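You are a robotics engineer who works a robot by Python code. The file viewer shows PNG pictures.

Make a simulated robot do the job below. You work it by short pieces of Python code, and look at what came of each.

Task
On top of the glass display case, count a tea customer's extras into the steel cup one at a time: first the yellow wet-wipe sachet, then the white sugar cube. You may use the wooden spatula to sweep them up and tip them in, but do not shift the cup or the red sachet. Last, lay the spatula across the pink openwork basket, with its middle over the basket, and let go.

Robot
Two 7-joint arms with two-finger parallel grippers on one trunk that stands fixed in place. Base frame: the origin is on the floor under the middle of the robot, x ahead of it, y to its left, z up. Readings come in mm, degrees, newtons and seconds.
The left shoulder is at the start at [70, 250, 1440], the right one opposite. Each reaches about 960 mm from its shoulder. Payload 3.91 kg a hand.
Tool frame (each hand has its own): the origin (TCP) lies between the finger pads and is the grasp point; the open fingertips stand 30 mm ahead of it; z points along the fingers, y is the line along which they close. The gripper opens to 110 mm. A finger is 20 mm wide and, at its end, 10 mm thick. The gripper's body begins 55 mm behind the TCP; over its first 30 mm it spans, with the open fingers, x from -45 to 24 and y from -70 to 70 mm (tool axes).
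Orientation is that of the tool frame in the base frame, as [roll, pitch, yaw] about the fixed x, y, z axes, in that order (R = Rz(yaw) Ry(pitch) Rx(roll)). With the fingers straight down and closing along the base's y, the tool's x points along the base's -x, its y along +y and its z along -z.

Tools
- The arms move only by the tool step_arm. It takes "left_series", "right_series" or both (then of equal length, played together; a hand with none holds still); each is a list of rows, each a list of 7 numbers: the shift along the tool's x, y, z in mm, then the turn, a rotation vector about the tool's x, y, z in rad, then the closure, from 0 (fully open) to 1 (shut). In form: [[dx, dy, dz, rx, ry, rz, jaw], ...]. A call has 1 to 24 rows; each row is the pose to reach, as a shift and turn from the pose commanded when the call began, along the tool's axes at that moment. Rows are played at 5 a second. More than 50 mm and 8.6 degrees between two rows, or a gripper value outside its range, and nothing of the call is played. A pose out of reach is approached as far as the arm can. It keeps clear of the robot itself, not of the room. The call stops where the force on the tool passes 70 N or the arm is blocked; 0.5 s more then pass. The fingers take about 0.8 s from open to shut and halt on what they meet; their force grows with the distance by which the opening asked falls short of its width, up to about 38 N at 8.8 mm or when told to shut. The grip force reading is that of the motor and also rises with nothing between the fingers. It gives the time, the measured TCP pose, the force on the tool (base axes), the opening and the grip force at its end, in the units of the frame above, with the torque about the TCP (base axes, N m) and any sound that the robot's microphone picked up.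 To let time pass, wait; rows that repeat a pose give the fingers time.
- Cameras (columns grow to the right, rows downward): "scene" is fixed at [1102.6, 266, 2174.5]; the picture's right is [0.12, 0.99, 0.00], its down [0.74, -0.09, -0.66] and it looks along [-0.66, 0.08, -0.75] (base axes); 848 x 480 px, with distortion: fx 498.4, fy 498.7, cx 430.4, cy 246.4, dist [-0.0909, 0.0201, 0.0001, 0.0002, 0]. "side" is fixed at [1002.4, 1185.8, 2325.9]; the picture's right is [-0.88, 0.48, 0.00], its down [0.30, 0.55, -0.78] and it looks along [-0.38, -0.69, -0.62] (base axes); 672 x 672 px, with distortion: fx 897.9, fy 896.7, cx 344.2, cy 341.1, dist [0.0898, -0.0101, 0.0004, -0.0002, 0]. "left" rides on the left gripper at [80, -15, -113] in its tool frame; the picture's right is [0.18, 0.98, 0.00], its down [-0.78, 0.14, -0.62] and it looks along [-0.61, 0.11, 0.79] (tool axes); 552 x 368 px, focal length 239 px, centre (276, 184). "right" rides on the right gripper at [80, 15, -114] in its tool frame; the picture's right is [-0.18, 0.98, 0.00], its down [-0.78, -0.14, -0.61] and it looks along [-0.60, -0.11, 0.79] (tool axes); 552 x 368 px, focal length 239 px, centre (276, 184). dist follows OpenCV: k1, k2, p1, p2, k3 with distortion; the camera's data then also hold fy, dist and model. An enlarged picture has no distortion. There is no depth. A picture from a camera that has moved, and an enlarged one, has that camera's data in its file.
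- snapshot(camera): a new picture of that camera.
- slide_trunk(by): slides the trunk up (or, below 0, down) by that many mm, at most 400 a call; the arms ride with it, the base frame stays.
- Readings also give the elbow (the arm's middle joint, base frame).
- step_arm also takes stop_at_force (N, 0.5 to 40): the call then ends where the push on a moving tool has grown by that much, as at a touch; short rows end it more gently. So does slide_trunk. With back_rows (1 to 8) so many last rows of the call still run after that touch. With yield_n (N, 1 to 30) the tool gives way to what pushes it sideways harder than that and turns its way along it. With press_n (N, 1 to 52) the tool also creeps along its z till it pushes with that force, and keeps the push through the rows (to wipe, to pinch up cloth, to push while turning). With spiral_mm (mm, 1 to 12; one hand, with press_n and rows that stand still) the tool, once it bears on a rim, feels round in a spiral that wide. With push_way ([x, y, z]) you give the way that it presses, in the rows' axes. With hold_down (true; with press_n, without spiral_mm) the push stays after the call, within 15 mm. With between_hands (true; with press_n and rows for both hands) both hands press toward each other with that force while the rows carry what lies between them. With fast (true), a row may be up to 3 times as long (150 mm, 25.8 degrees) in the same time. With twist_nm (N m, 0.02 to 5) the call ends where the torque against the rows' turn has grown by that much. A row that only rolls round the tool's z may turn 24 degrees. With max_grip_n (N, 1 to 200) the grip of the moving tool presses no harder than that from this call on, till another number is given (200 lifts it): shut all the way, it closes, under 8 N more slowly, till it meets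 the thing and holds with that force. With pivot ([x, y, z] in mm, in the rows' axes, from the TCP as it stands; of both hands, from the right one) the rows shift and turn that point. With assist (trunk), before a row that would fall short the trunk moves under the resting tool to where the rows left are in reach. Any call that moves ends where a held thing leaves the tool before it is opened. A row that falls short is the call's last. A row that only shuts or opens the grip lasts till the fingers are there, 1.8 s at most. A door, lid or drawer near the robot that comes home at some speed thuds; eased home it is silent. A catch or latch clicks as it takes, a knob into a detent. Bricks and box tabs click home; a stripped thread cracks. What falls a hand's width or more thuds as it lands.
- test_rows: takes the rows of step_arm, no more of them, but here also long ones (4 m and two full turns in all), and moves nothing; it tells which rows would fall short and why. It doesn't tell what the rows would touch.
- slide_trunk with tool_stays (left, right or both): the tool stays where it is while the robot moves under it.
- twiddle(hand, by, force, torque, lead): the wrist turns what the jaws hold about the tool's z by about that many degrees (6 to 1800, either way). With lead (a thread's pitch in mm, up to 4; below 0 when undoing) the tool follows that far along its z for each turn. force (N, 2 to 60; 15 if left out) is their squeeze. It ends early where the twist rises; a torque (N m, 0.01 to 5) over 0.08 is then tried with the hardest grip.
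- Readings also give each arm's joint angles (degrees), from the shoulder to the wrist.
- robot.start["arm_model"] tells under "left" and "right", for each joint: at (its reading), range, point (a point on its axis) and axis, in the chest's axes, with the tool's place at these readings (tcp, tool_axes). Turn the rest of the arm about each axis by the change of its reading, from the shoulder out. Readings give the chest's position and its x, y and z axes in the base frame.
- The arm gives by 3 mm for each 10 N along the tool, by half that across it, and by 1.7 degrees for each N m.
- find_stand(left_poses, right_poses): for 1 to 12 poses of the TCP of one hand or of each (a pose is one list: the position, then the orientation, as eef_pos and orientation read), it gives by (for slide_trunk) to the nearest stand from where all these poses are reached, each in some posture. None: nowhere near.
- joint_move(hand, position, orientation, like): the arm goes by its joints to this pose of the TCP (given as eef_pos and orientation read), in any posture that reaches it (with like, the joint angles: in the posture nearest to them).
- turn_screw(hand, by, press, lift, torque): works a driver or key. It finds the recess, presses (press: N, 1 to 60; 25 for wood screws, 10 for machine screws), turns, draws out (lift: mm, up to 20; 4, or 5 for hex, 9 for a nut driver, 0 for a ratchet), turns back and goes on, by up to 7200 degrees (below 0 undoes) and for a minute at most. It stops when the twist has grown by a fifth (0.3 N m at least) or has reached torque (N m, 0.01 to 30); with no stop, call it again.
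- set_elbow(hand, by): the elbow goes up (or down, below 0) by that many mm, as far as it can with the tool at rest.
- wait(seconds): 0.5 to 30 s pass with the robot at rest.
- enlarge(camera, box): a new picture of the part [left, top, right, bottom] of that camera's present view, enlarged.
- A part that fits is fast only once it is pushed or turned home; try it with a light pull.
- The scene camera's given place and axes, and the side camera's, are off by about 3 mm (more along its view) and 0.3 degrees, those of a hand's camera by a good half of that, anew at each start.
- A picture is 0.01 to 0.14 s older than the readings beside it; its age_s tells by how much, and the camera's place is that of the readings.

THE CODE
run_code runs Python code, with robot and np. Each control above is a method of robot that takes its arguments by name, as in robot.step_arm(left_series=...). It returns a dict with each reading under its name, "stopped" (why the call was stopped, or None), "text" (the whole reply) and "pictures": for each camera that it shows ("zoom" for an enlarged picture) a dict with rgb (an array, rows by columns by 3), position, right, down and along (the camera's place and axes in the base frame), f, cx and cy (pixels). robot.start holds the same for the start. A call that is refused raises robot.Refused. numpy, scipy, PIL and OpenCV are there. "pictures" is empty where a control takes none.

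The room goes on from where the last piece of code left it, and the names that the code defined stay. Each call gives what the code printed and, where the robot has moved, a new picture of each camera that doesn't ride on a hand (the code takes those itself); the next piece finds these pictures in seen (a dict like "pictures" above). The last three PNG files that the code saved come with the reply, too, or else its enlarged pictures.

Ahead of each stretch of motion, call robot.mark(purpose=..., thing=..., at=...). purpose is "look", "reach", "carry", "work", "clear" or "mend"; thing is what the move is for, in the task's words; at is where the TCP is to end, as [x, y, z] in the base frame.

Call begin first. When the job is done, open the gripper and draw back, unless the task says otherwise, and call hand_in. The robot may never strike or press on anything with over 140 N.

Request:
begin()

```text
The code runs in /workdir/runs/start0.
time_s: 0.0
left_eef_pos: [211.8, 275.3, 1651.0]
left_orientation: [-179.9, 0.0, 180.0]
left_force: [-0.4, -0.8, 0.0]
left_moment: [-0.04, 0.0, -0.03]
left_opening: 110.0
left_gripper_force: 0.0
left_joint angles: [16.3, 129.3, 45.8, 119.1, -19.8, 109.9, -124.7]
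left_elbow: [8.2, 549.7, 1700.3]
right_eef_pos: [345.0, 48.6, 1778.0]
right_orientation: [-180.0, 0.0, -180.0]
right_force: [-0.2, 0.2, 0.9]
right_moment: [0.01, 0.04, 0.0]
right_opening: 110.2
right_gripper_force: 0.0
right_joint angles: [152.7, 5.8, -89.7, 67.4, -30.5, 115.1, -103.8]
right_elbow: [254.1, -269.3, 1794.6]
trunk travel left (down, up): [-875.0, 65.0]
chest position: [2.7, 1.6, 1440.3]
chest axes: [[1.0, 0.0004, -0.0018], [-0.0004, 1.0, -0.0013], [0.0018, 0.0013, 1.0]]
at 0 s; pictures: scene, side
```

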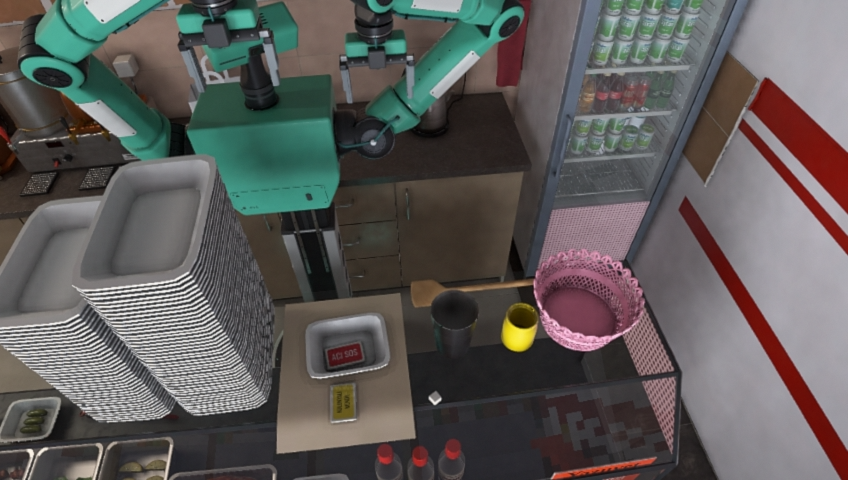

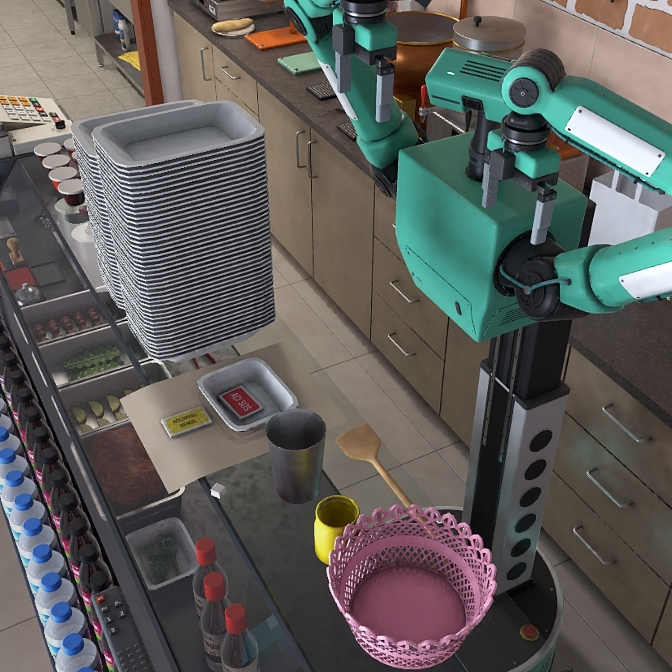

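```python
print(robot.start.keys())
for k,v in robot.start['pictures'].items():
    print(k,{a:b for a,b in v.items() if a!='rgb'})
print(robot.start['arm_model'])
z1=robot.enlarge(camera='scene',box=[270,260,480,460])
z2=robot.enlarge(camera='side',box=[120,340,360,560])
z3=robot.enlarge(camera='scene',box=[400,230,660,420])
```

```text
dict_keys(['stopped', 'text', 'time_s', 'left_eef_pos', 'left_orientation', 'left_force', 'left_moment', 'left_opening', 'left_gripper_force', 'left_joint angles', 'left_elbow', 'right_eef_pos', 'right_orientation', 'right_force', 'right_moment', 'right_opening', 'right_gripper_force', 'right_joint angles', 'right_elbow', 'trunk travel left (down, up)', 'chest position', 'chest axes', 'pictures', 'arm_model'])
scene {'position': array([1102.6,  266. , 2174.5]), 'right': array([0.1243, 0.9923, 0.    ]), 'down': array([ 0.745 , -0.0933, -0.6605]), 'along': array([-0.6553,  0.0821, -0.7509]), 'f': 498.4, 'cx': 430.4, 'cy': 246.4, 'fy': 498.7, 'dist': array([-0.0909,  0.0201,  0.0001,  0.0002,  0.    ]), 'model': 'radial', 'age_s': 0.031}
right {'position': array([ 263.6,   62.3, 1890.2]), 'right': array([ 0.1766,  0.9843, -0.0016]), 'down': array([ 0.7765, -0.1382,  0.6148]), 'along': array([ 0.6049, -0.1098, -0.7887]), 'f': 238.7, 'cx': 276.0, 'cy': 184.0, 'age_s': 0.028}
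left {'position': array([ 131.9,  261.8, 1764.4]), 'right': array([-0.1792,  0.9838, -0.    ]), 'down': array([0.775 , 0.1412, 0.616 ]), 'along': array([ 0.606 ,  0.1104, -0.7877]), 'f': 238.7, 'cx': 276.0, 'cy': 184.0, 'age_s': 0.032}
side {'position': array([1002.4, 1185.8, 2325.9]), 'right': array([-0.8762,  0.4819,  0.    ]), 'down': array([ 0.2998,  0.545 , -0.783 ]), 'along': array([-0.3774, -0.6861, -0.622 ]), 'f': 897.9, 'cx': 344.2, 'cy': 341.1, 'fy': 896.7, 'dist': array([ 0.0898, -0.0101,  0.0004, -0.0002,  0.    ]), 'model': 'radial', 'age_s': 0.054}
{'left': {'at': [16.25, 129.33, 45.77, 119.06, -19.78, 109.88, -124.74], 'range': [[-66.0, 170.0], [-23.0, 147.0], [-147.0, 147.0], [2.0, 144.0], [-164.0, 164.0], [-115.0, 115.0], [-172.0, 172.0]], 'point': [[67.4, 172.5, 0.7], [67.4, 248.1, 0.8], [46.0, 340.8, 73.9], [6.3, 548.0, 259.0], [71.5, 465.6, 317.0], [206.2, 271.1, 402.6], [206.3, 271.2, 347.6]], 'axis': [[0.0, -1.0, -0.0013], [0.9595, -0.0004, 0.2816], [0.1785, -0.7727, -0.6092], [0.8395, 0.4425, -0.3153], [-0.5353, 0.7731, -0.3402], [0.8215, 0.5702, 0.0031], [-0.0027, -0.0016, 1.0]], 'slides': [False, False, False, False, False, False, False], 'tcp': [206.7, 271.4, 212.6], 'tool_axes': [[-1.0, -0.0004, -0.0027], [-0.0004, 1.0, 0.0016], [0.0027, 0.0016, -1.0]]}, 'right': {'at': [152.66, 5.82, -89.72, 67.36, -30.51, 115.13, -103.79], 'range': [[-66.0, 170.0], [-23.0, 147.0], [-147.0, 147.0], [2.0, 144.0], [-164.0, 164.0], [-115.0, 115.0], [-172.0, 172.0]], 'point': [[67.4, -176.3, 0.2], [67.4, -251.9, 0.1], [122.0, -264.3, 106.2], [250.3, -273.1, 355.8], [283.8, -178.6, 421.9], [337.6, 42.4, 529.3], [337.8, 42.5, 474.3]], 'axis': [[0.0, -1.0, -0.0013], [0.8891, 0.0006, -0.4576], [0.4553, -0.1027, 0.8844], [-0.8894, -0.0055, 0.4572], [0.2141, 0.8786, 0.427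], [-0.9713, 0.2378, -0.0022], [0.0028, 0.002, -1.0]], 'slides': [False, False, False, False, False, False, False], 'tcp': [338.2, 42.8, 339.3], 'tool_axes': [[-1.0, -0.0007, -0.0028], [-0.0007, 1.0, 0.002], [0.0028, 0.002, -1.0]]}}
at 0 s; pictures: 002_zoom.png, 003_zoom.png, 004_zoom.png
```

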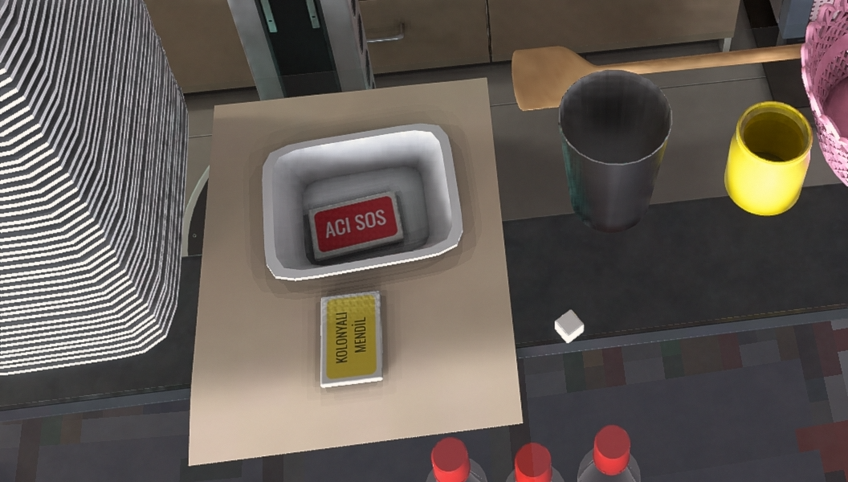

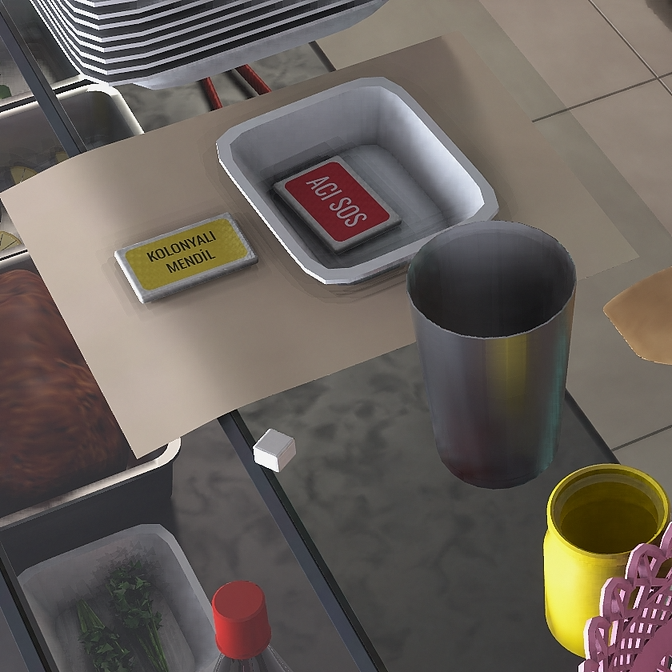

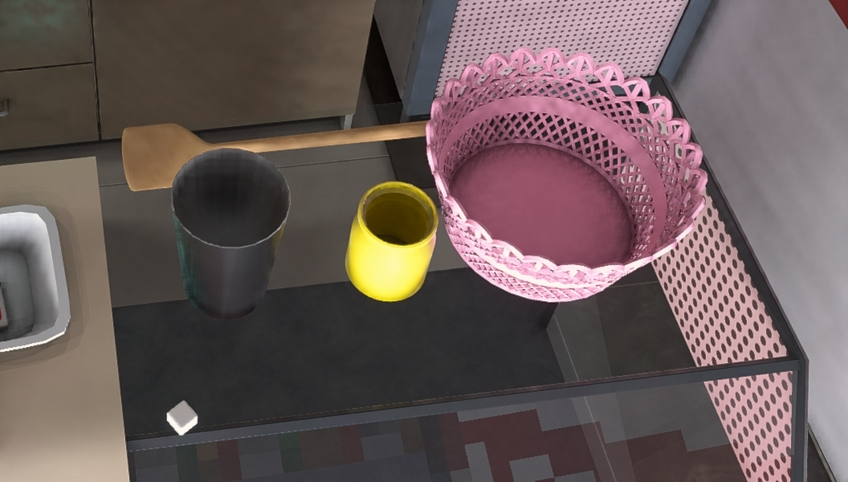

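```python
import cv2
from PIL import Image
from scipy.spatial.transform import Rotation as Rot
def save(p,name,scale=1):
    im=Image.fromarray(np.asarray(p['rgb'] if isinstance(p,dict) else p).astype(np.uint8))
    if scale!=1: im=im.resize((int(im.width*scale),int(im.height*scale)),Image.LANCZOS)
    im.save(name)
def ray(p,u,v):
    f=p['f'];fy=p.get('fy',f)
    if 'dist' in p and p['dist'] is not None:
        K=np.array([[f,0,p['cx']],[0,fy,p['cy']],[0,0,1.]])
        x,y=cv2.undistortPoints(np.array([[[u,v]]],float),K,np.array(p['dist'],float))[0,0]
    else:
        x=(u-p['cx'])/f;y=(v-p['cy'])/fy
    d=np.array(p['along'])+x*np.array(p['right'])+y*np.array(p['down'])
    return np.array(p['position'],float),d/np.linalg.norm(d)
def proj(p,P):
    P=np.array(P,float)-np.array(p['position'])
    x=P@np.array(p['right']);y=P@np.array(p['down']);z=P@np.array(p['along'])
    x/=z;y/=z
    if 'dist' in p and p['dist'] is not None:
        k1,k2,p1,p2,k3=p['dist'];r2=x*x+y*y;s=1+k1*r2+k2*r2*r2+k3*r2**3
        x,y=x*s+2*p1*x*y+p2*(r2+2*x*x),y*s+p1*(r2+2*y*y)+2*p2*x*y
    return np.array([p['cx']+p['f']*x,p['cy']+p.get('fy',p['f'])*y])
def tri(*obs):
    A=np.zeros((3,3));b=np.zeros(3);rs=[]
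    for p,u,v in obs:
        o,d=ray(p,u,v);M=np.eye(3)-np.outer(d,d);A+=M;b+=M@o;rs.append((o,M))
    P=np.linalg.solve(A,b)
    return P,[round(float(np.linalg.norm(M@(P-o))),1) for o,M in rs]
def onz(p,u,v,z):
    o,d=ray(p,u,v);return o+d*(z-o[2])/d[2]
np.set_printoptions(precision=1,suppress=True)
Z1=z1['pictures']['zoom'];Z2=z2['pictures']['zoom'];Z3=z3['pictures']['zoom']
print({a:b for a,b in Z1.items() if a!='rgb'})
print('cube',tri((Z1,569,326),(Z2,274,450)))
print('sachet c',tri((Z1,321,294),(Z2,227,212)),tri((Z1,380,291),(Z2,257,256)),tri((Z1,382,379),(Z2,140,297)),tri((Z1,321,385),(Z2,114,252)))
print('paper',tri((Z1,486,78),(Z2,640,258)),tri((Z1,523,423),(Z2,136,458)),tri((Z1,189,465),(Z2,0,192)),tri((Z1,215,105),(Z2,441,36)))
print('cup',tri((Z1,615,117),(Z2,492,279)))
l=robot.snapshot(camera='left');r=robot.snapshot(camera='right')
L0=l['pictures']['left'];R0=r['pictures']['right']
save(L0,'l.png',2);save(R0,'r.png',2)
z4=robot.enlarge(camera='side',box=[300,400,520,672]);Z4=z4['pictures']['zoom'];save(Z4,'z4.png')
```

```text
{'position': array([1102.6,  266. , 2174.5]), 'right': array([0.1, 1. , 0. ]), 'down': array([ 0.7, -0.1, -0.7]), 'along': array([-0.7,  0.1, -0.8]), 'f': 1168.9, 'cx': 557.8, 'cy': -32.1, 'age_s': 0.031}
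cube (array([ 733.8,  321. , 1345.9]), [1.3, 1.3])
sachet c (array([ 686. ,  138. , 1345.1]), [2.4, 2.4]) (array([ 687.1,  182. , 1345.5]), [0.4, 0.4]) (array([ 756. ,  181.9, 1346. ]), [0.5, 0.5]) (array([ 754.9,  138.2, 1344. ]), [1.3, 1.3])
paper (array([ 494.5,  279. , 1337.8]), [1.5, 1.5]) (array([ 795.5,  279.7, 1332.4]), [1.0, 1.0]) (array([ 794.1,   44.9, 1331.4]), [0.1, 0.1]) (array([ 505.5,   48.3, 1346. ]), [6.1, 6.1])
cup (array([ 628. ,  367.9, 1458.1]), [0.7, 0.7])
at 0 s; pictures: l.png, r.png, z4.png
```

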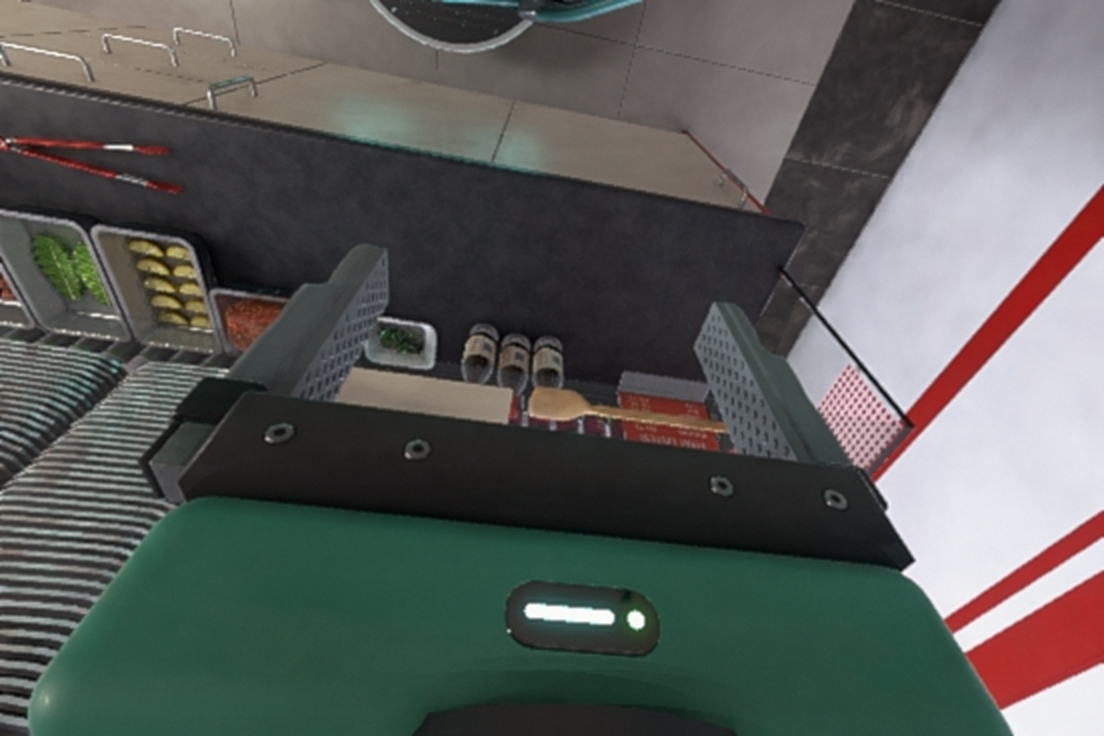

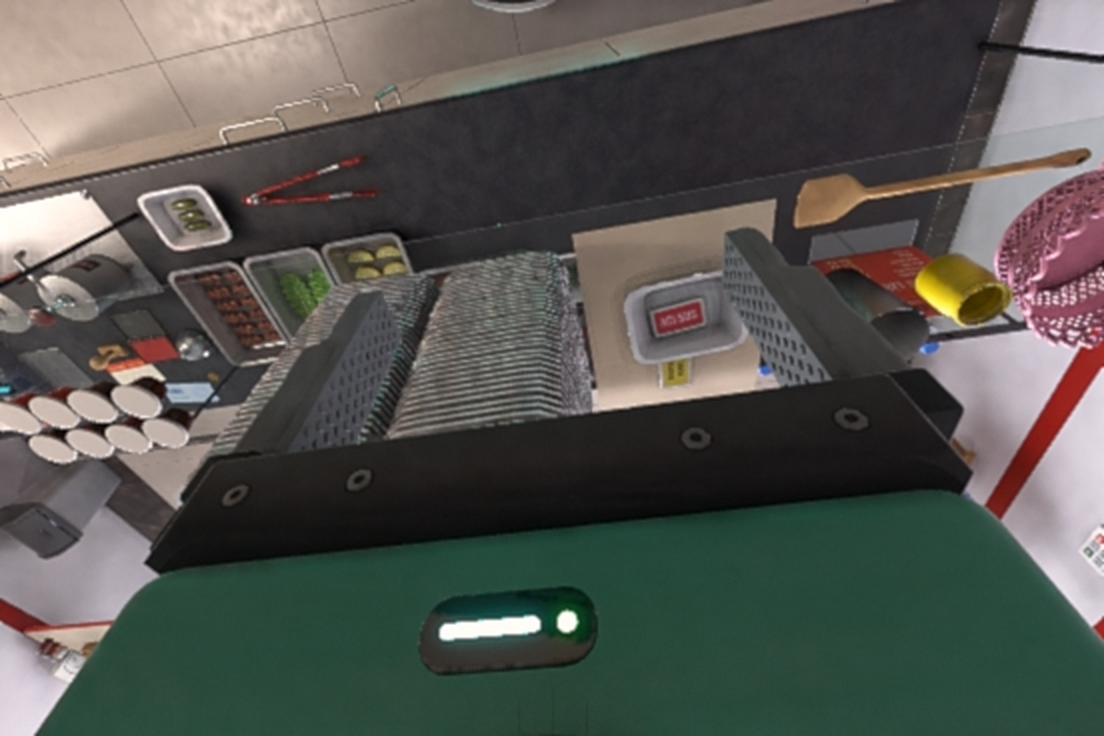

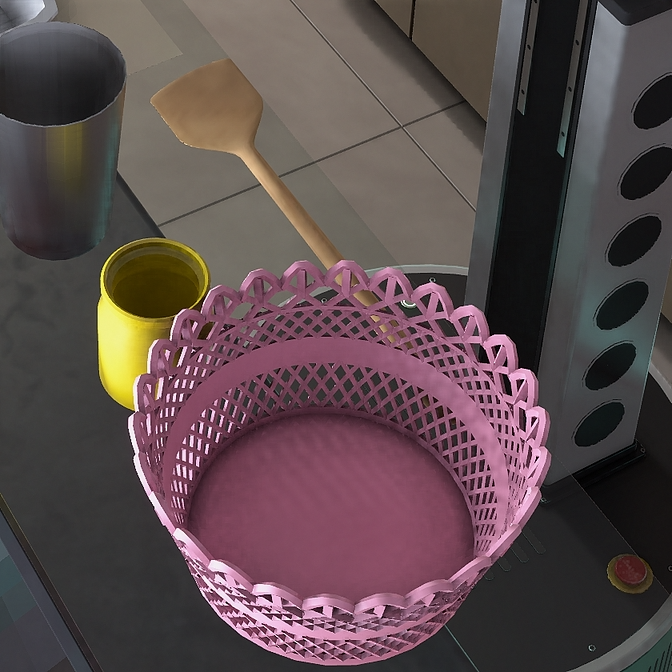

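```python
np.set_printoptions(precision=2,suppress=True)
def zoom(cam,box,name=None):
    z=robot.enlarge(camera=cam,box=box)['pictures']['zoom']
    if name: save(z,name)
    return z
A1=zoom('scene',[310,370,450,440],'a1.png')
A2=zoom('side',[150,395,262,507],'a2.png')
A3=zoom('right',[380,60,552,175],'a3.png')
```

```text
at 0 s; pictures: a1.png, a2.png, a3.png
```

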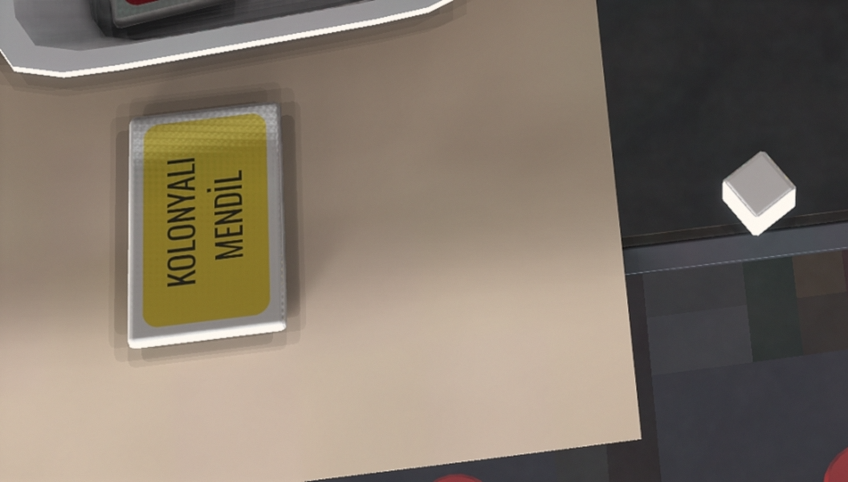

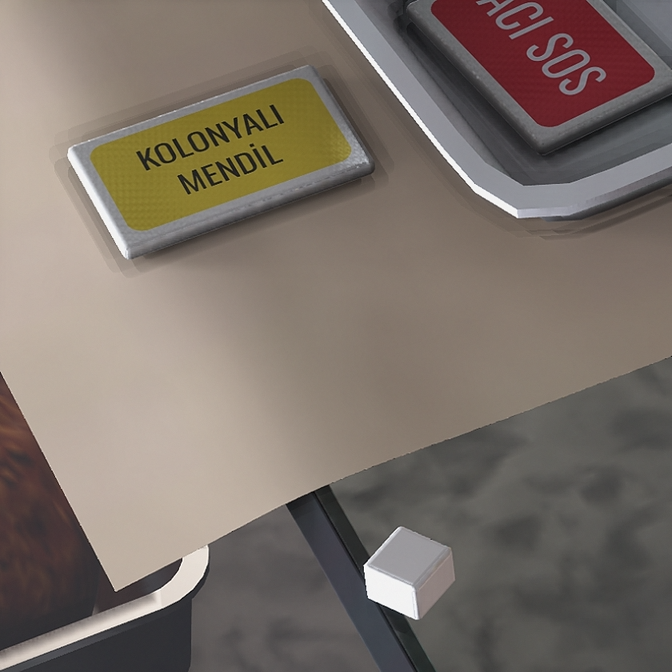

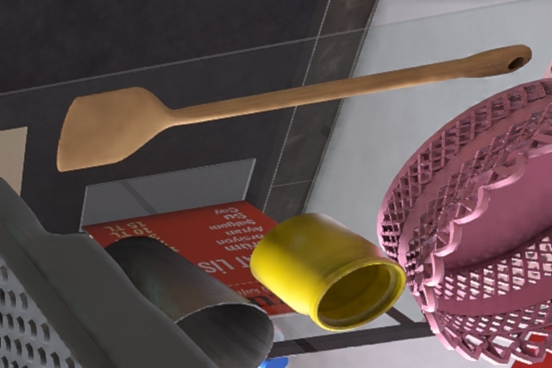

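```python
print('sachet top corners')
for a,b in [((131,110),(309,66)),((277,103),(374,165)),((285,324),(130,250)),((129,341),(69,149))]:
    print(tri((A1,*a),(A2,*b)))
print('label')
for a,b in [((144,120),(304,78)),((267,112),(355,158)),((270,314),(130,234)),((143,327),(87,151))]:
    print(tri((A1,*a),(A2,*b)))
print('cube top')
for a,b in [((763,151),(452,548)),((796,187),(415,587)),((757,218),(364,566)),((723,183),(400,526))]:
    print(tri((A1,*a),(A2,*b)))
print('cube bottom')
for a,b in [((795,203),(417,620)),((756,235),(367,597))]:
    print(tri((A1,*a),(A2,*b)))
print('paper corner',tri((A1,641,438),(A2,116,591)))
print('frame paper', tri((A1,623,248),(A2,316,491)), tri((A1,625,274),(A2,287,504)))
B1=zoom('scene',[400,255,540,345],'b1.png')
B2=zoom('side',[245,395,405,555],'b2.png')
B3=zoom('right',[385,70,470,127],'b3.png')
```

```text
sachet top corners
(array([ 685.75,  138.59, 1344.99]), [2.6, 2.6])
(array([ 685.98,  181.34, 1342.64]), [1.0, 1.0])
(array([ 754.1 ,  181.96, 1343.73]), [0.5, 0.5])
(array([ 754.27,  138.02, 1343.75]), [1.2, 1.2])
label
(array([ 688.95,  142.33, 1344.73]), [2.3, 2.3])
(array([ 689.83,  178.57, 1344.83]), [1.2, 1.2])
(array([ 752.02,  178.1 , 1345.68]), [1.0, 1.0])
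(array([ 750.8 ,  142.02, 1344.56]), [1.0, 1.0])
cube top
(array([ 723.24,  323.62, 1351.33]), [1.0, 1.0])
(array([ 736.01,  331.65, 1352.24]), [1.1, 1.1])
(array([ 743.94,  319.19, 1351.93]), [1.3, 1.3])
(array([ 731.45,  310.75, 1351.08]), [1.0, 1.0])
cube bottom
(array([ 736.22,  331.62, 1340.99]), [1.5, 1.5])
(array([ 744.16,  318.95, 1340.79]), [1.2, 1.2])
paper corner (array([ 794.88,  279.59, 1331.51]), [1.1, 1.1])
frame paper (array([ 742.25,  279.96, 1339.77]), [0.7, 0.7]) (array([ 749.83,  279.77, 1338.95]), [0.8, 0.8])
at 0 s; pictures: b1.png, b2.png, b3.png
```

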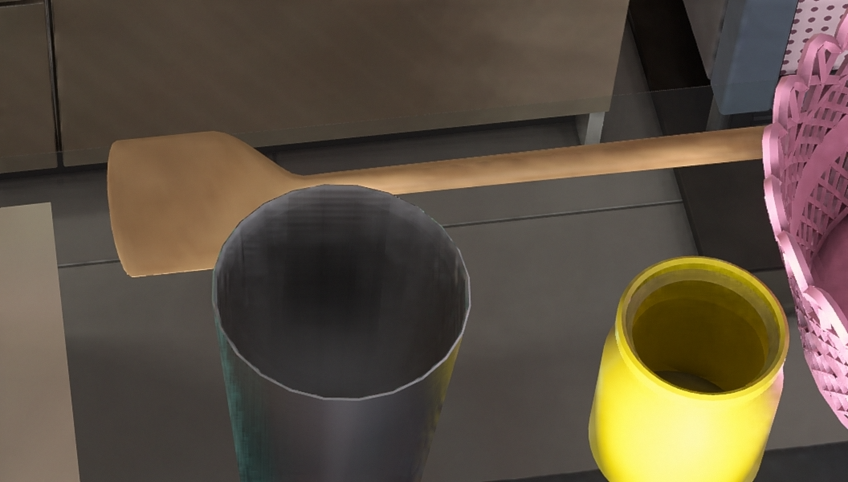

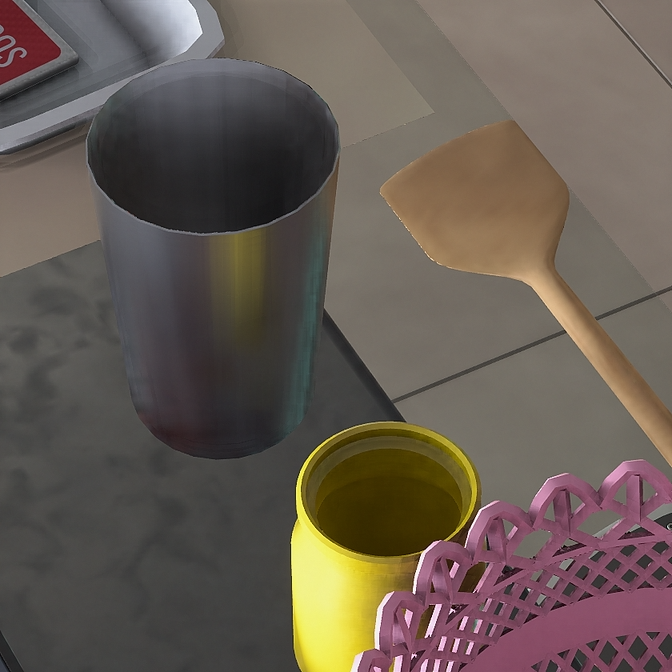

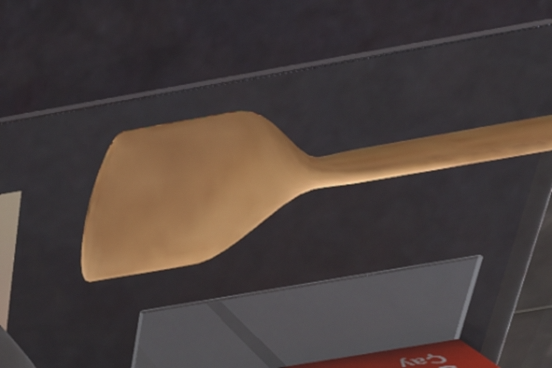

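```python
from scipy.optimize import least_squares
def fitcircle(obs,x0):
    def res(x):
        out=[]
        for p,pts in obs:
            for u,v in pts:
                P=onz(p,u,v,x[2]);out.append(np.hypot(P[0]-x[0],P[1]-x[1])-x[3])
        return out
    s=least_squares(res,x0);return s.x,np.round(s.fun,1)
print('cup rim',fitcircle([(B1,[(212,293),(470,295),(335,184),(345,399),(250,214),(430,217),(256,368),(428,371)]),(B2,[(87,150),(340,150),(215,58),(215,233),(122,84),(305,85),(120,208),(305,205)])],[628,368,1458,40]))
print('cup base', fitcircle([(B2,[(215,459),(160,444),(275,443),(134,410)]),(Z1,[(610,231),(585,222),(635,222)])],[628,368,1340,30]))
print('jar',fitcircle([(B1,[(616,322),(787,335),(695,257),(705,394)]),(B2,[(296,490),(480,490),(388,422),(388,562)])],[628,468,1420,30]))
print('blade corners',tri((B1,112,143),(B2,514,120),(B3,118,133)),tri((B1,130,276),(B2,380,190),(B3,86,281)))
print('neck',tri((B1,305,186),(B2,540,275),(B3,312,172)))
print('shoulder',tri((B1,220,132),(B2,568,190),(B3,250,111)))
print('paper near corner',tri((B1,51,202),(B2,435,113),(B3,21,191)))
for z in (1340,1345,1350,1355,1360): print(z,'handle end',onz(A3,531,55,z),onz(A3,515,64,z),onz(A3,350,87,z),onz(B1,700,149,z),onz(B2,660,433,z))
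C1=zoom('scene',[520,235,660,365],'c1.png')
C2=zoom('side',[315,490,505,672],'c2.png')
C3=zoom('right',[472,60,552,113],'c3.png')
```

```text
cup rim (array([ 627.83,  368.13, 1459.39,   41.51]), array([ 0.7, -0.3,  1.3, -1. ,  1. ,  0.4, -0.9, -1.6,  0.8, -0.5, -1.2,
        0.5,  1.1, -2.1,  1.2,  0.4]))
cup base (array([ 629.62,  369.26, 1339.79,   28.96]), array([ 1. ,  2.4,  0.2,  2.9, -2.7, -0.5, -3.4]))
jar (array([ 629.86,  493.4 , 1416.58,   28.41]), array([ 1.2, -0.4,  1.1, -2.7,  2. , -1.2, -1.3,  1.4]))
blade corners (array([ 474.  ,  306.61, 1347.31]), [1.2, 2.8, 3.2]) (array([ 530.99,  307.18, 1338.03]), [0.9, 3.0, 3.2])
neck (array([ 502.23,  377.72, 1343.39]), [1.2, 4.5, 3.5])
shoulder (array([ 474.65,  348.98, 1347.98]), [1.1, 3.7, 3.7])
paper near corner (array([ 492.73,  280.31, 1337.56]), [1.0, 3.1, 3.1])
1340 handle end [ 499.47  611.1  1340.  ] [ 503.93  603.31 1340.  ] [ 500.47  498.4  1340.  ] [ 499.81  535.58 1340.  ] [ 506.36  458.01 1340.  ]
1345 handle end [ 497.33  606.11 1345.  ] [ 501.74  598.39 1345.  ] [ 498.32  494.43 1345.  ] [ 503.42  533.96 1345.  ] [ 508.88  461.71 1345.  ]
1350 handle end [ 495.19  601.13 1350.  ] [ 499.56  593.48 1350.  ] [ 496.17  490.47 1350.  ] [ 507.03  532.35 1350.  ] [ 511.39  465.4  1350.  ]
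1355 handle end [ 493.04  596.14 1355.  ] [ 497.37  588.56 1355.  ] [ 494.01  486.51 1355.  ] [ 510.64  530.73 1355.  ] [ 513.91  469.09 1355.  ]
1360 handle end [ 490.9   591.15 1360.  ] [ 495.19  583.64 1360.  ] [ 491.86  482.54 1360.  ] [ 514.25  529.12 1360.  ] [ 516.42  472.78 1360.  ]
at 0 s; pictures: c1.png, c2.png, c3.png
```

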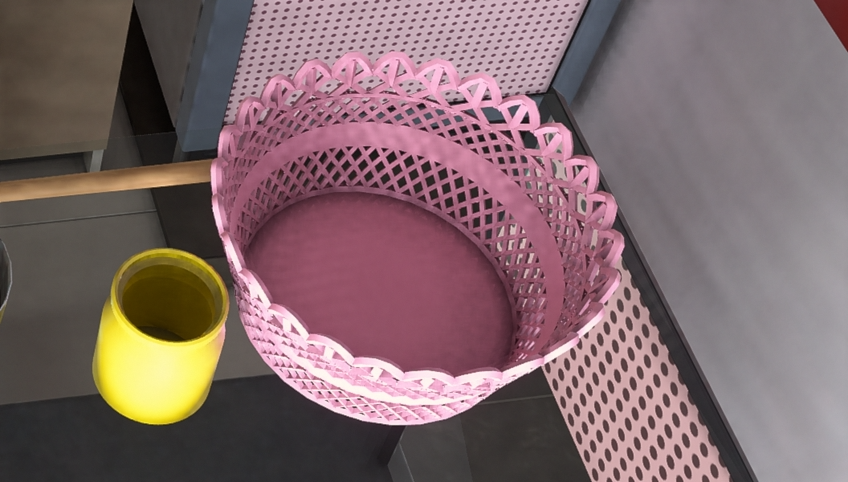

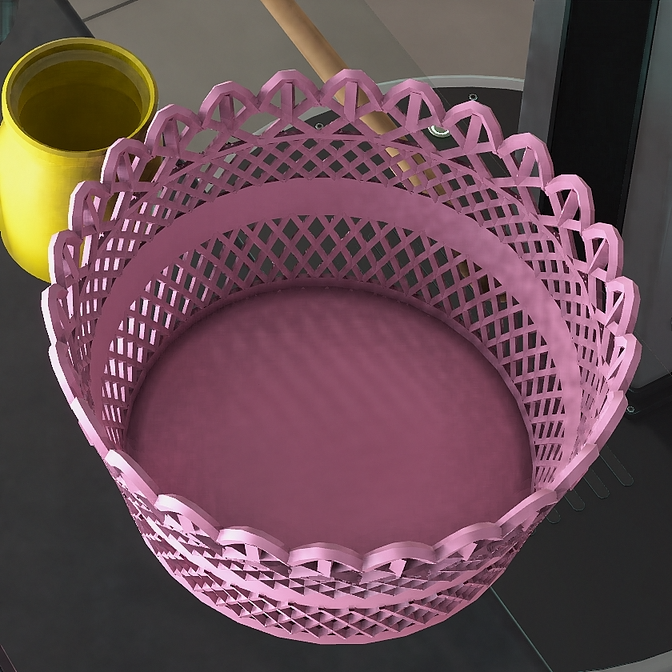

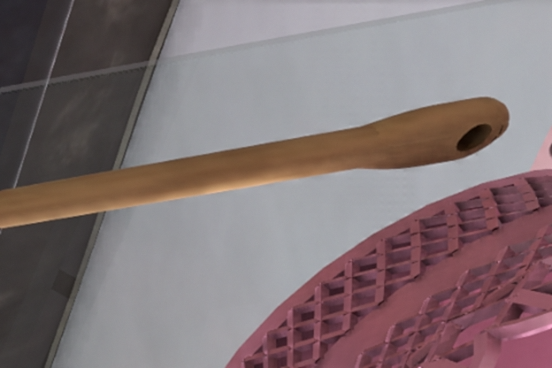

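```python
print('basket top',fitcircle([(C1,[(211,170),(222,130),(270,77),(315,60),(355,53),(398,53),(440,60),(485,76),(525,97),(560,125),(593,162),(614,200),(623,240),(375,360),(425,373),(320,340),(480,373)]),(C2,[(42,295),(52,240),(75,188),(115,143),(165,106),(225,83),(287,70),(350,70),(412,81),(472,101),(528,135),(577,177),(617,230),(638,285),(641,345),(325,548),(245,530),(400,546),(180,500)])],[620,640,1440,100]))
print('basket floor',fitcircle([(C1,[(248,245),(290,203),(345,192),(420,203),(480,245),(514,310)]),(C2,[(128,430),(180,335),(310,288),(440,325),(520,410),(532,470)])],[620,640,1345,75]))
print('tray rim', tri((Z1,280,279),(Z2,238,122)), tri((Z1,447,253),(Z2,326,282)), tri((Z1,462,232),(Z2,362,280)), tri((Z1,437,125),(Z2,497,208)))
S0=robot.start['pictures']['scene'];D0=robot.start['pictures']['side']
print('stack top', tri((S0,209,157),(D0,263,128)), tri((S0,186,272),(D0,137,166)))
for z in (1340,1360): print('stack base',onz(S0,268,398,z),onz(D0,274,322,z),onz(D0,170,364,z))
D1=zoom('side',[60,80,360,380],'d1.png')
D2=zoom('scene',[50,140,350,430],'d2.png')
D3=zoom('side',[380,20,672,312],'d3.png')
```

```text
basket top (array([ 600.5 ,  625.6 , 1432.92,  100.85]), array([ 2.4,  2.5,  3. ,  1.4,  1.2,  1.3,  1.2,  0.6,  0.6, -0.1,  0. ,
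        0.4,  0.3, -1.7, -1.2,  1.1, -2.1,  2.3,  1.4,  1.3,  0.3,  0.3,
       -1.1, -1.2, -1.9, -2.7, -2.4, -3.1, -2.3, -0.7,  0.2,  0.5, -0.1,
       -0.3, -0.8, -0.3]))
basket floor (array([ 601.3 ,  626.95, 1343.93,   73.12]), array([ 2.6,  3.2,  1.2,  2.6,  0.8, -0.9,  0.5, -0.1, -2.2, -4. , -2. ,
       -1.7]))
tray rim (array([ 673.3 ,  109.9 , 1375.74]), [8.9, 8.9]) (array([ 667.89,  234.8 , 1359.78]), [1.0, 1.0]) (array([ 652.53,  247.35, 1363.72]), [2.0, 2.0]) (array([ 561.12,  234.83, 1370.47]), [2.0, 2.0])
stack top (array([ 499.87,   16.58, 1729.  ]), [1.8, 1.8]) (array([ 700.45,   17.71, 1714.15]), [3.5, 3.5])
stack base [ 695.58   24.86 1340.  ] [ 488.84  -11.87 1340.  ] [ 694.64   10.24 1340.  ]
stack base [ 705.34   30.64 1360.  ] [ 499.25   12.42 1360.  ] [ 700.88   34.09 1360.  ]
at 0 s; pictures: d1.png, d2.png, d3.png
```

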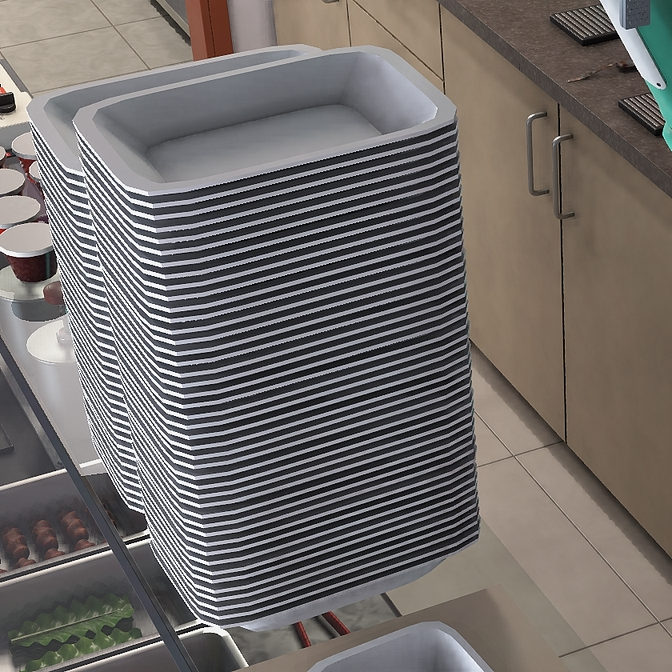

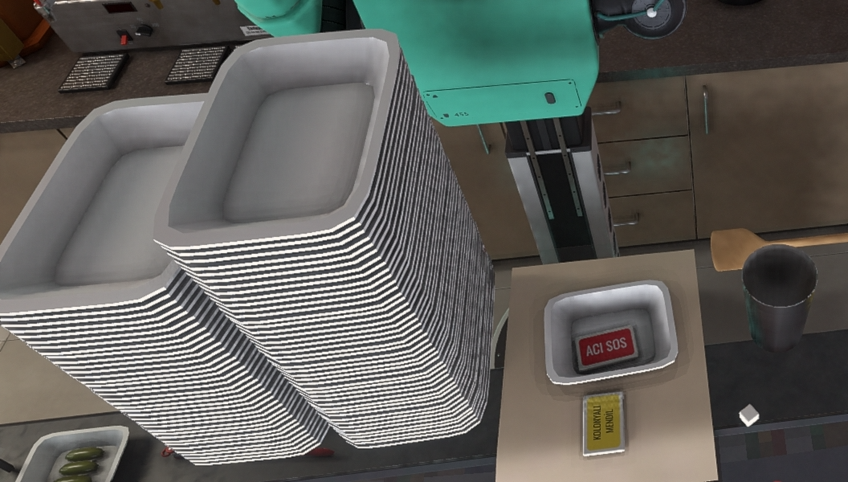

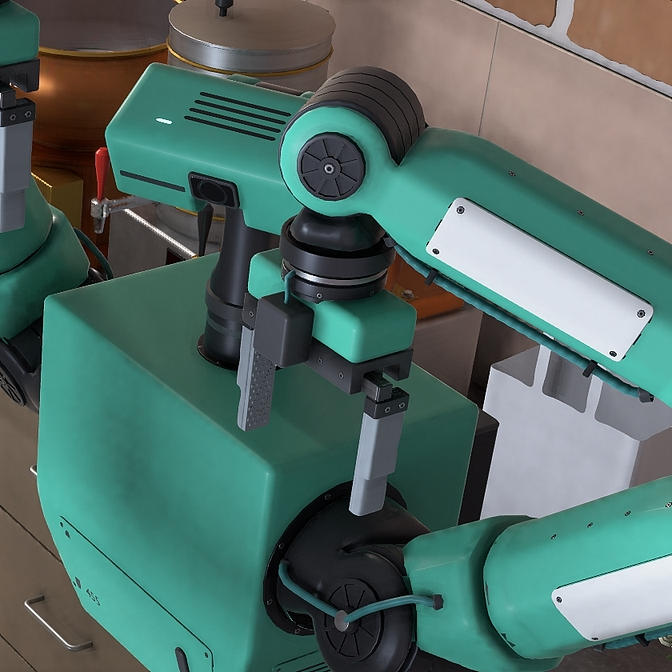

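```python
from scipy.spatial.transform import Slerp
def RR(rpy): return Rot.from_euler('xyz',rpy,degrees=True)
RD=RR([180,0,180])
def ori(yaw=0,pitch=0,roll=0):
    # pitch>0: fingers swing forward (away from the camera side)
    return Rot.from_euler('z',yaw,degrees=True)*Rot.from_euler('y',-pitch,degrees=True)*Rot.from_euler('x',roll,degrees=True)*RD
def rpy(R): return [float(a) for a in R.as_euler('xyz',degrees=True)]
def jaw(mm): return float(np.clip(1-mm/110.,0,1))
st=robot.start
CMD={'p':np.array(st['left_eef_pos'],float),'R':RR(st['left_orientation']),'j':0.0}
def rows_of(poses,base=None):
    b=base or CMD;out=[]
    for p,R,j in poses:
        d=b['R'].inv().apply(np.array(p)-b['p']);r=(b['R'].inv()*R).as_rotvec()
        out.append([float(x) for x in (*d,*r,j)])
    return out
def steps(poses,base=None):
    b=base or CMD;p0,R0=b['p'],b['R'];o=[]
    for p,R,j in poses:
        o.append((np.linalg.norm(np.array(p)-p0),np.degrees((R0.inv()*R).magnitude())));p0,R0=np.array(p),R
    return np.array(o)
def bez(P,t):
    P=[np.array(p,float) for p in P]
    while len(P)>1: P=[a*(1-t)+b*t for a,b in zip(P[:-1],P[1:])]
    return P[0]
def ss(t,a=0,b=1):
    t=np.clip((t-a)/(b-a),0,1);return t*t*(3-2*t)
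def trap(t,a=0.25):
    t=float(np.clip(t,0,1));v=1/(1-a)
    if t<a: return v*t*t/(2*a)
    if t>1-a: return 1-v*(1-t)**2/(2*a)
    return v*(t-a/2)
def curve(ctrl,R1,j1,n,rot=(0,1),jw=(0,1),base=None):
    b=base or CMD
    P=[b['p']]+[np.array(c,float) for c in ctrl]
    ts=np.linspace(0,1,400);pts=np.array([bez(P,t) for t in ts])
    s=np.r_[0,np.cumsum(np.linalg.norm(np.diff(pts,axis=0),axis=1))]
    sl=Slerp([0,1],Rot.concatenate([b['R'],R1]));out=[]
    for i in range(1,n+1):
        u=i/n;t=np.interp(trap(u)*s[-1],s,ts) if s[-1]>1e-6 else u
        out.append((bez(P,t),sl(trap((u-rot[0])/(rot[1]-rot[0]))),b['j']+(j1-b['j'])*float(ss(u,*jw))))
    return out
def show(r):
    for k in ('time_s','stopped','left_eef_pos','left_orientation','left_force','left_moment','left_opening','left_gripper_force','left_joint angles','left_elbow','chest position'):
        print(k,r.get(k))
    for k in r:
        if 'sound' in k: print(k,r[k])
def go(poses,**kw):
    global last
    r=robot.step_arm(left_series=rows_of(poses),**kw);last=r
    if r['stopped'] is None:
        CMD.update(p=np.array(poses[-1][0],float),R=poses[-1][1],j=poses[-1][2])
    else:
        CMD.update(p=np.array(r['left_eef_pos'],float),R=RR(r['left_orientation']),j=poses[-1][2])
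    print(r['text'])
    return r
path1=curve([(450,235,1655),(742,160,1570),(742,160,1412)],ori(0,0),jaw(66),20,jw=(0.3,0.9))
print(steps(path1).max(0))
print(robot.test_rows(left_series=rows_of(path1))['text'])
plan=[path1[-1],((742,160,1370),ori(0,0),0.6),((720,170,1480),ori(0,10),0.6),((640,300,1540),ori(0,50),0.6),((605,368,1530),ori(0,72),0.6),((605,368,1485),ori(0,72),0.6),((605,368,1530),ori(0,72),0.6),((734,321,1500),ori(32,-10),0.6),((738,324,1371),ori(32,-10),0.6),((734,321,1520),ori(32,-10),0.6),((628,368,1520),ori(50,0),0.6),((628,368,1450),ori(50,0),0.6),((628,368,1520),ori(50,0),0.6),((503,450,1500),ori(90,0),0.6),((503,450,1370),ori(90,0),0.6),((503,450,1500),ori(90,0),0.6),((601,620,1480),ori(90,0),0.6)]
print(robot.test_rows(left_series=rows_of([path1[9]]+plan))['text'])
```

```text
[42.64  0.01]
left hand would fall short: row 12, 13, 14, 15, 16, 17, 18, 19, 20 (row 12: joint 2 at its end (1 is at the shoulder); short by 17.0 mm and 0.0 degrees; another posture of the arm reaches the last pose; with assist the robot looks for a place from which the rows are in reach)
left hand would fall short: row 2, 3, 4, 5, 9, 10, 11 (row 2: joint 2 at its end (1 is at the shoulder); short by 173.0 mm and 0.0 degrees; another posture of the arm reaches the last pose; with assist the robot looks for a place from which the rows are in reach)
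at 0 s; pictures: scene, side
```

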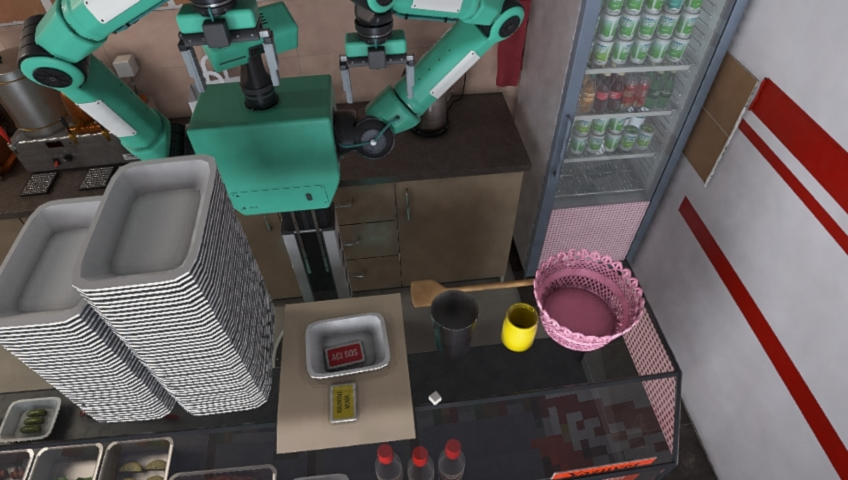

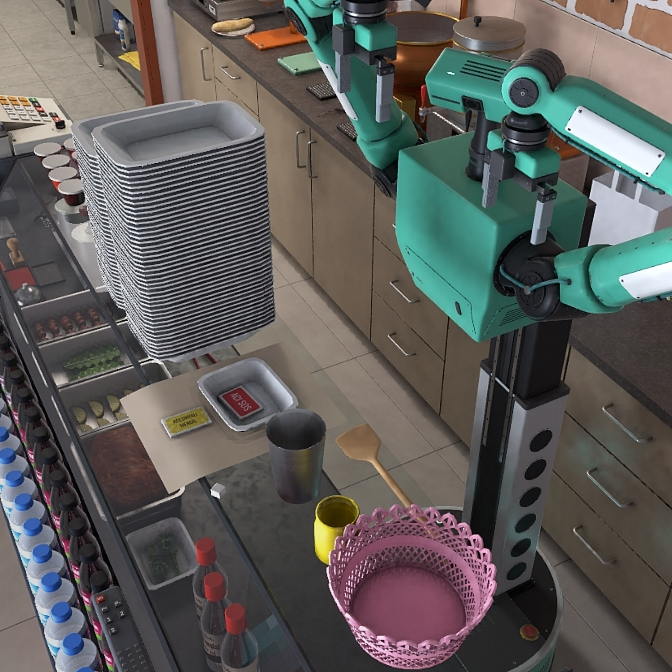

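```python
AM=robot.start['arm_model']
CH=np.array(st['chest position']);CA=np.array(st['chest axes']).T
def fk(q,hand='left',ch=None):
    m=AM[hand];R=np.eye(3);t=np.zeros(3);pts=[];axs=[]
    for i in range(7):
        a=np.array(m['axis'][i]);a=a/np.linalg.norm(a);p=np.array(m['point'][i])
        pts.append(R@p+t);axs.append(R@a)
        Ri=Rot.from_rotvec(a*np.radians(q[i]-m['at'][i])).as_matrix()
        t=R@(p-Ri@p)+t;R=R@Ri
    c=CH if ch is None else ch
    T=CA@(R@np.array(m['tcp'])+t)+c;Rt=CA@R@np.array(m['tool_axes']).T
    return T,Rt,np.array([CA@p+c for p in pts]),np.array([CA@a for a in axs])
q0=np.array(st['left_joint angles']);print(fk(q0)[:3])
LO=np.array(AM['left']['range'])[:,0];HI=np.array(AM['left']['range'])[:,1]
def ik(p,R,q,hand='left',ch=None,it=100):
    q=np.array(q,float);Rm=R.as_matrix()
    for _ in range(it):
        T,Rt,pts,axs=fk(q,hand,ch)
        e=np.r_[(np.array(p)-T)/300,Rot.from_matrix(Rm@Rt.T).as_rotvec()]
        if np.linalg.norm(e)<1e-4: return q,True
        J=np.vstack([np.cross(axs,T-pts).T/300,axs.T])
        for k in range(3):
            dq=np.degrees(J.T@np.linalg.solve(J@J.T+1e-3*np.eye(6),e))
            bad=((q>=HI)&(dq>0))|((q<=LO)&(dq<0))
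            if not bad.any(): break
            J[:,bad]=0
        dq*=min(1,15/ (np.abs(dq).max()+1e-9))
        q=np.clip(q+dq,LO,HI)
    return q,np.linalg.norm(e)<3e-3
rng=np.random.default_rng(0)
def allik(p,R,n=60,hand='left',ch=None):
    out=[]
    for _ in range(n):
        q,ok=ik(p,R,rng.uniform(LO,HI),hand,ch,60)
        if ok: out.append(np.r_[q,fk(q,hand,ch)[2][3]])
    out=np.array(out)
    return out[np.lexsort((out[:,0],out[:,4]>0))] if len(out) else out
np.set_printoptions(precision=0,suppress=True,linewidth=150)
print(allik((742,160,1370),ori(0,0),120))
```

```text
(array([ 209.35,  273.45, 1652.12]), array([[-1., -0.,  0.],
       [-0.,  1.,  0.],
       [-0.,  0., -1.]]), array([[  70.03,  174.13, 1440.65],
       [  70.  ,  249.73, 1440.66],
       [  48.65,  342.55, 1513.61],
       [   9.06,  550.07, 1698.38],
       [  74.28,  467.72, 1756.41],
       [ 209.  ,  273.28, 1842.12],
       [ 209.06,  273.34, 1787.12]]))
[[  85.   17.  -58.   60. -111.  113. -143.  457.  350. 1419.]
 [  92.   20.  -74.   60.  -97.  106. -141.  452.  368. 1462.]
 [  94.   20.  -78.   60.  -94.  104. -141.  450.  371. 1472.]
 [  94.   20.  -78.   60.  -94.  104. -141.  450.  371. 1473.]
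 [ 101.   21.  -91.   60.  -83.   97. -141.  444.  375. 1511.]
 [ 110.   19. -111.   60.  -67.   88. -144.  433.  364. 1565.]
 [ 112.   19. -115.   60.  -64.   86. -144.  431.  360. 1575.]
 [ 114.   17. -121.   60.  -58.   84. -146.  427.  352. 1590.]
 [ 115.   17. -123.   60.  -57.   83. -146.  426.  349. 1595.]
 [ 116.   16. -125.   60.  -55.   82. -147.  424.  346. 1601.]
 [ 124.    8. -147.   60.  -33.   74. -156.  409.  297. 1648.]
 [ 124.    8. -147.   60.  -33.   74. -156.  409.  297. 1648.]
 [  84.   16.  -55.   60.   67. -115.   36.  458.  346. 1413.]
 [  84.   16.  -55.   60.   67. -115.   36.  458.  346. 1413.]
 [  84.   16.  -55.   60.   67. -115.   36.  458.  346. 1413.]
 [  84.   16.  -56.   60.   67. -114.   36.  457.  347. 1414.]
 [  85.   17.  -56.   60.   68. -114.   37.  457.  348. 1415.]
 [  85.   17.  -56.   60.   68. -114.   37.  457.  348. 1415.]
 [  85.   17.  -57.   60.   68. -114.   37.  457.  348. 1416.]
 [  86.   18.  -60.   60.   72. -112.   37.  456.  354. 1426.]
 [  90.   19.  -68.   60.   78. -109.   38.  454.  363. 1446.]
 [  91.   19.  -70.   60.   80. -108.   39.  453.  365. 1451.]
 [  91.   19.  -70.   60.   80. -108.   39.  453.  365. 1452.]
 [  98.   21.  -86.   60.   93. -100.   39.  446.  374. 1496.]
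 [ 102.   21.  -93.   60.   99.  -96.   39.  443.  374. 1516.]
 [ 103.   21.  -96.   60.  101.  -95.   38.  441.  374. 1525.]
 [ 108.   20. -107.   60.  110.  -90.   37.  435.  368. 1555.]
 [ 111.   19. -114.   60.  116.  -87.   36.  431.  361. 1573.]
 [ 116.   17. -124.   60.  124.  -82.   33.  425.  348. 1598.]
 [ 116.   16. -125.   60.  125.  -82.   33.  424.  346. 1600.]
 [ 120.   13. -136.   60.  136.  -77.   29.  417.  324. 1627.]
 [ 120.   13. -136.   60.  136.  -77.   29.  417.  324. 1627.]]
at 0 s; pictures: none, as the robot has not moved
```

```python
qg,ok=ik((742,160,1420),ori(0,0),[112,18,-110,58,-66,90,-144]);print(qg,ok)
for t in np.linspace(0,1,13):
    q=q0+(qg-q0)*t;T,Rt,pts,_=fk(q)
    print(round(t,2),T,'z',np.round(Rt[:,2]*100),'elbow',pts[3],'wrist',pts[5])
# fridge / wall
print('floor pts scene')
for uv in [(512,240),(527,275),(545,300)]: print(onz(S0,*uv,0))
print('case end corner',onz(S0,680,372,1339),onz(S0,628,262,1339))
print('left cam floor/wall',[onz(L0,u/2,v/2,0) for u,v in [(995,10),(860,210),(850,5),(770,190)]])
print('right cam floor/wall',[onz(R0,u/2,v/2,0) for u,v in [(1035,10),(975,210),(1000,10),(945,200)]])
E1=zoom('scene',[480,0,848,300],'e1.png')
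```

```text
[ 113.   18. -110.   56.  -65.   93. -145.] True
0.0 [ 209.  273. 1652.] z [   0.    0. -100.] elbow [   9.  550. 1698.] wrist [ 209.  273. 1842.]
0.08 [ 238.  337. 1663.] z [  7. -24. -97.] elbow [  -1.  591. 1638.] wrist [ 224.  383. 1847.]
0.17 [ 272.  400. 1654.] z [ 13. -45. -88.] elbow [   6.  621. 1576.] wrist [ 248.  486. 1822.]
0.25 [ 316.  451. 1627.] z [ 15. -62. -77.] elbow [  32.  641. 1516.] wrist [ 288.  568. 1774.]
0.33 [ 372.  480. 1586.] z [ 14. -73. -67.] elbow [  73.  649. 1464.] wrist [ 346.  619. 1713.]
0.42 [ 437.  480. 1541.] z [  9. -80. -59.] elbow [ 127.  646. 1426.] wrist [ 420.  633. 1652.]
0.5 [ 504.  451. 1497.] z [  2. -84. -55.] elbow [ 188.  631. 1403.] wrist [ 501.  610. 1601.]
0.58 [ 566.  399. 1460.] z [ -7. -82. -56.] elbow [ 252.  604. 1399.] wrist [ 578.  556. 1567.]
0.67 [ 617.  334. 1431.] z [-14. -77. -63.] elbow [ 311.  568. 1412.] wrist [ 644.  480. 1550.]
0.75 [ 656.  269. 1409.] z [-19. -65. -73.] elbow [ 362.  523. 1441.] wrist [ 692.  393. 1548.]
0.83 [ 686.  214. 1396.] z [-19. -49. -85.] elbow [ 400.  472. 1483.] wrist [ 723.  306. 1557.]
0.92 [ 714.  177. 1396.] z [-13. -26. -96.] elbow [ 423.  415. 1532.] wrist [ 739.  227. 1578.]
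1.0 [ 742.  160. 1420.] z [   0.   -0. -100.] elbow [ 428.  355. 1585.] wrist [ 742.  160. 1610.]
floor pts scene
[-785.  987.    0.]
[-519. 1010.    0.]
[-341. 1063.    0.]
case end corner [ 742.  782. 1339.] [ 473.  784. 1339.]
left cam floor/wall [array([ -68., 1557.,   -0.]), array([ 548., 1504.,    0.]), array([  -2., 1129.,    0.]), array([ 540., 1141.,   -0.])]
right cam floor/wall [array([ 568., 1557.,    0.]), array([1223., 1600.,    0.]), array([ 548., 1448.,    0.]), array([1160., 1469.,    0.])]
at 0 s; pictures: e1.png
```

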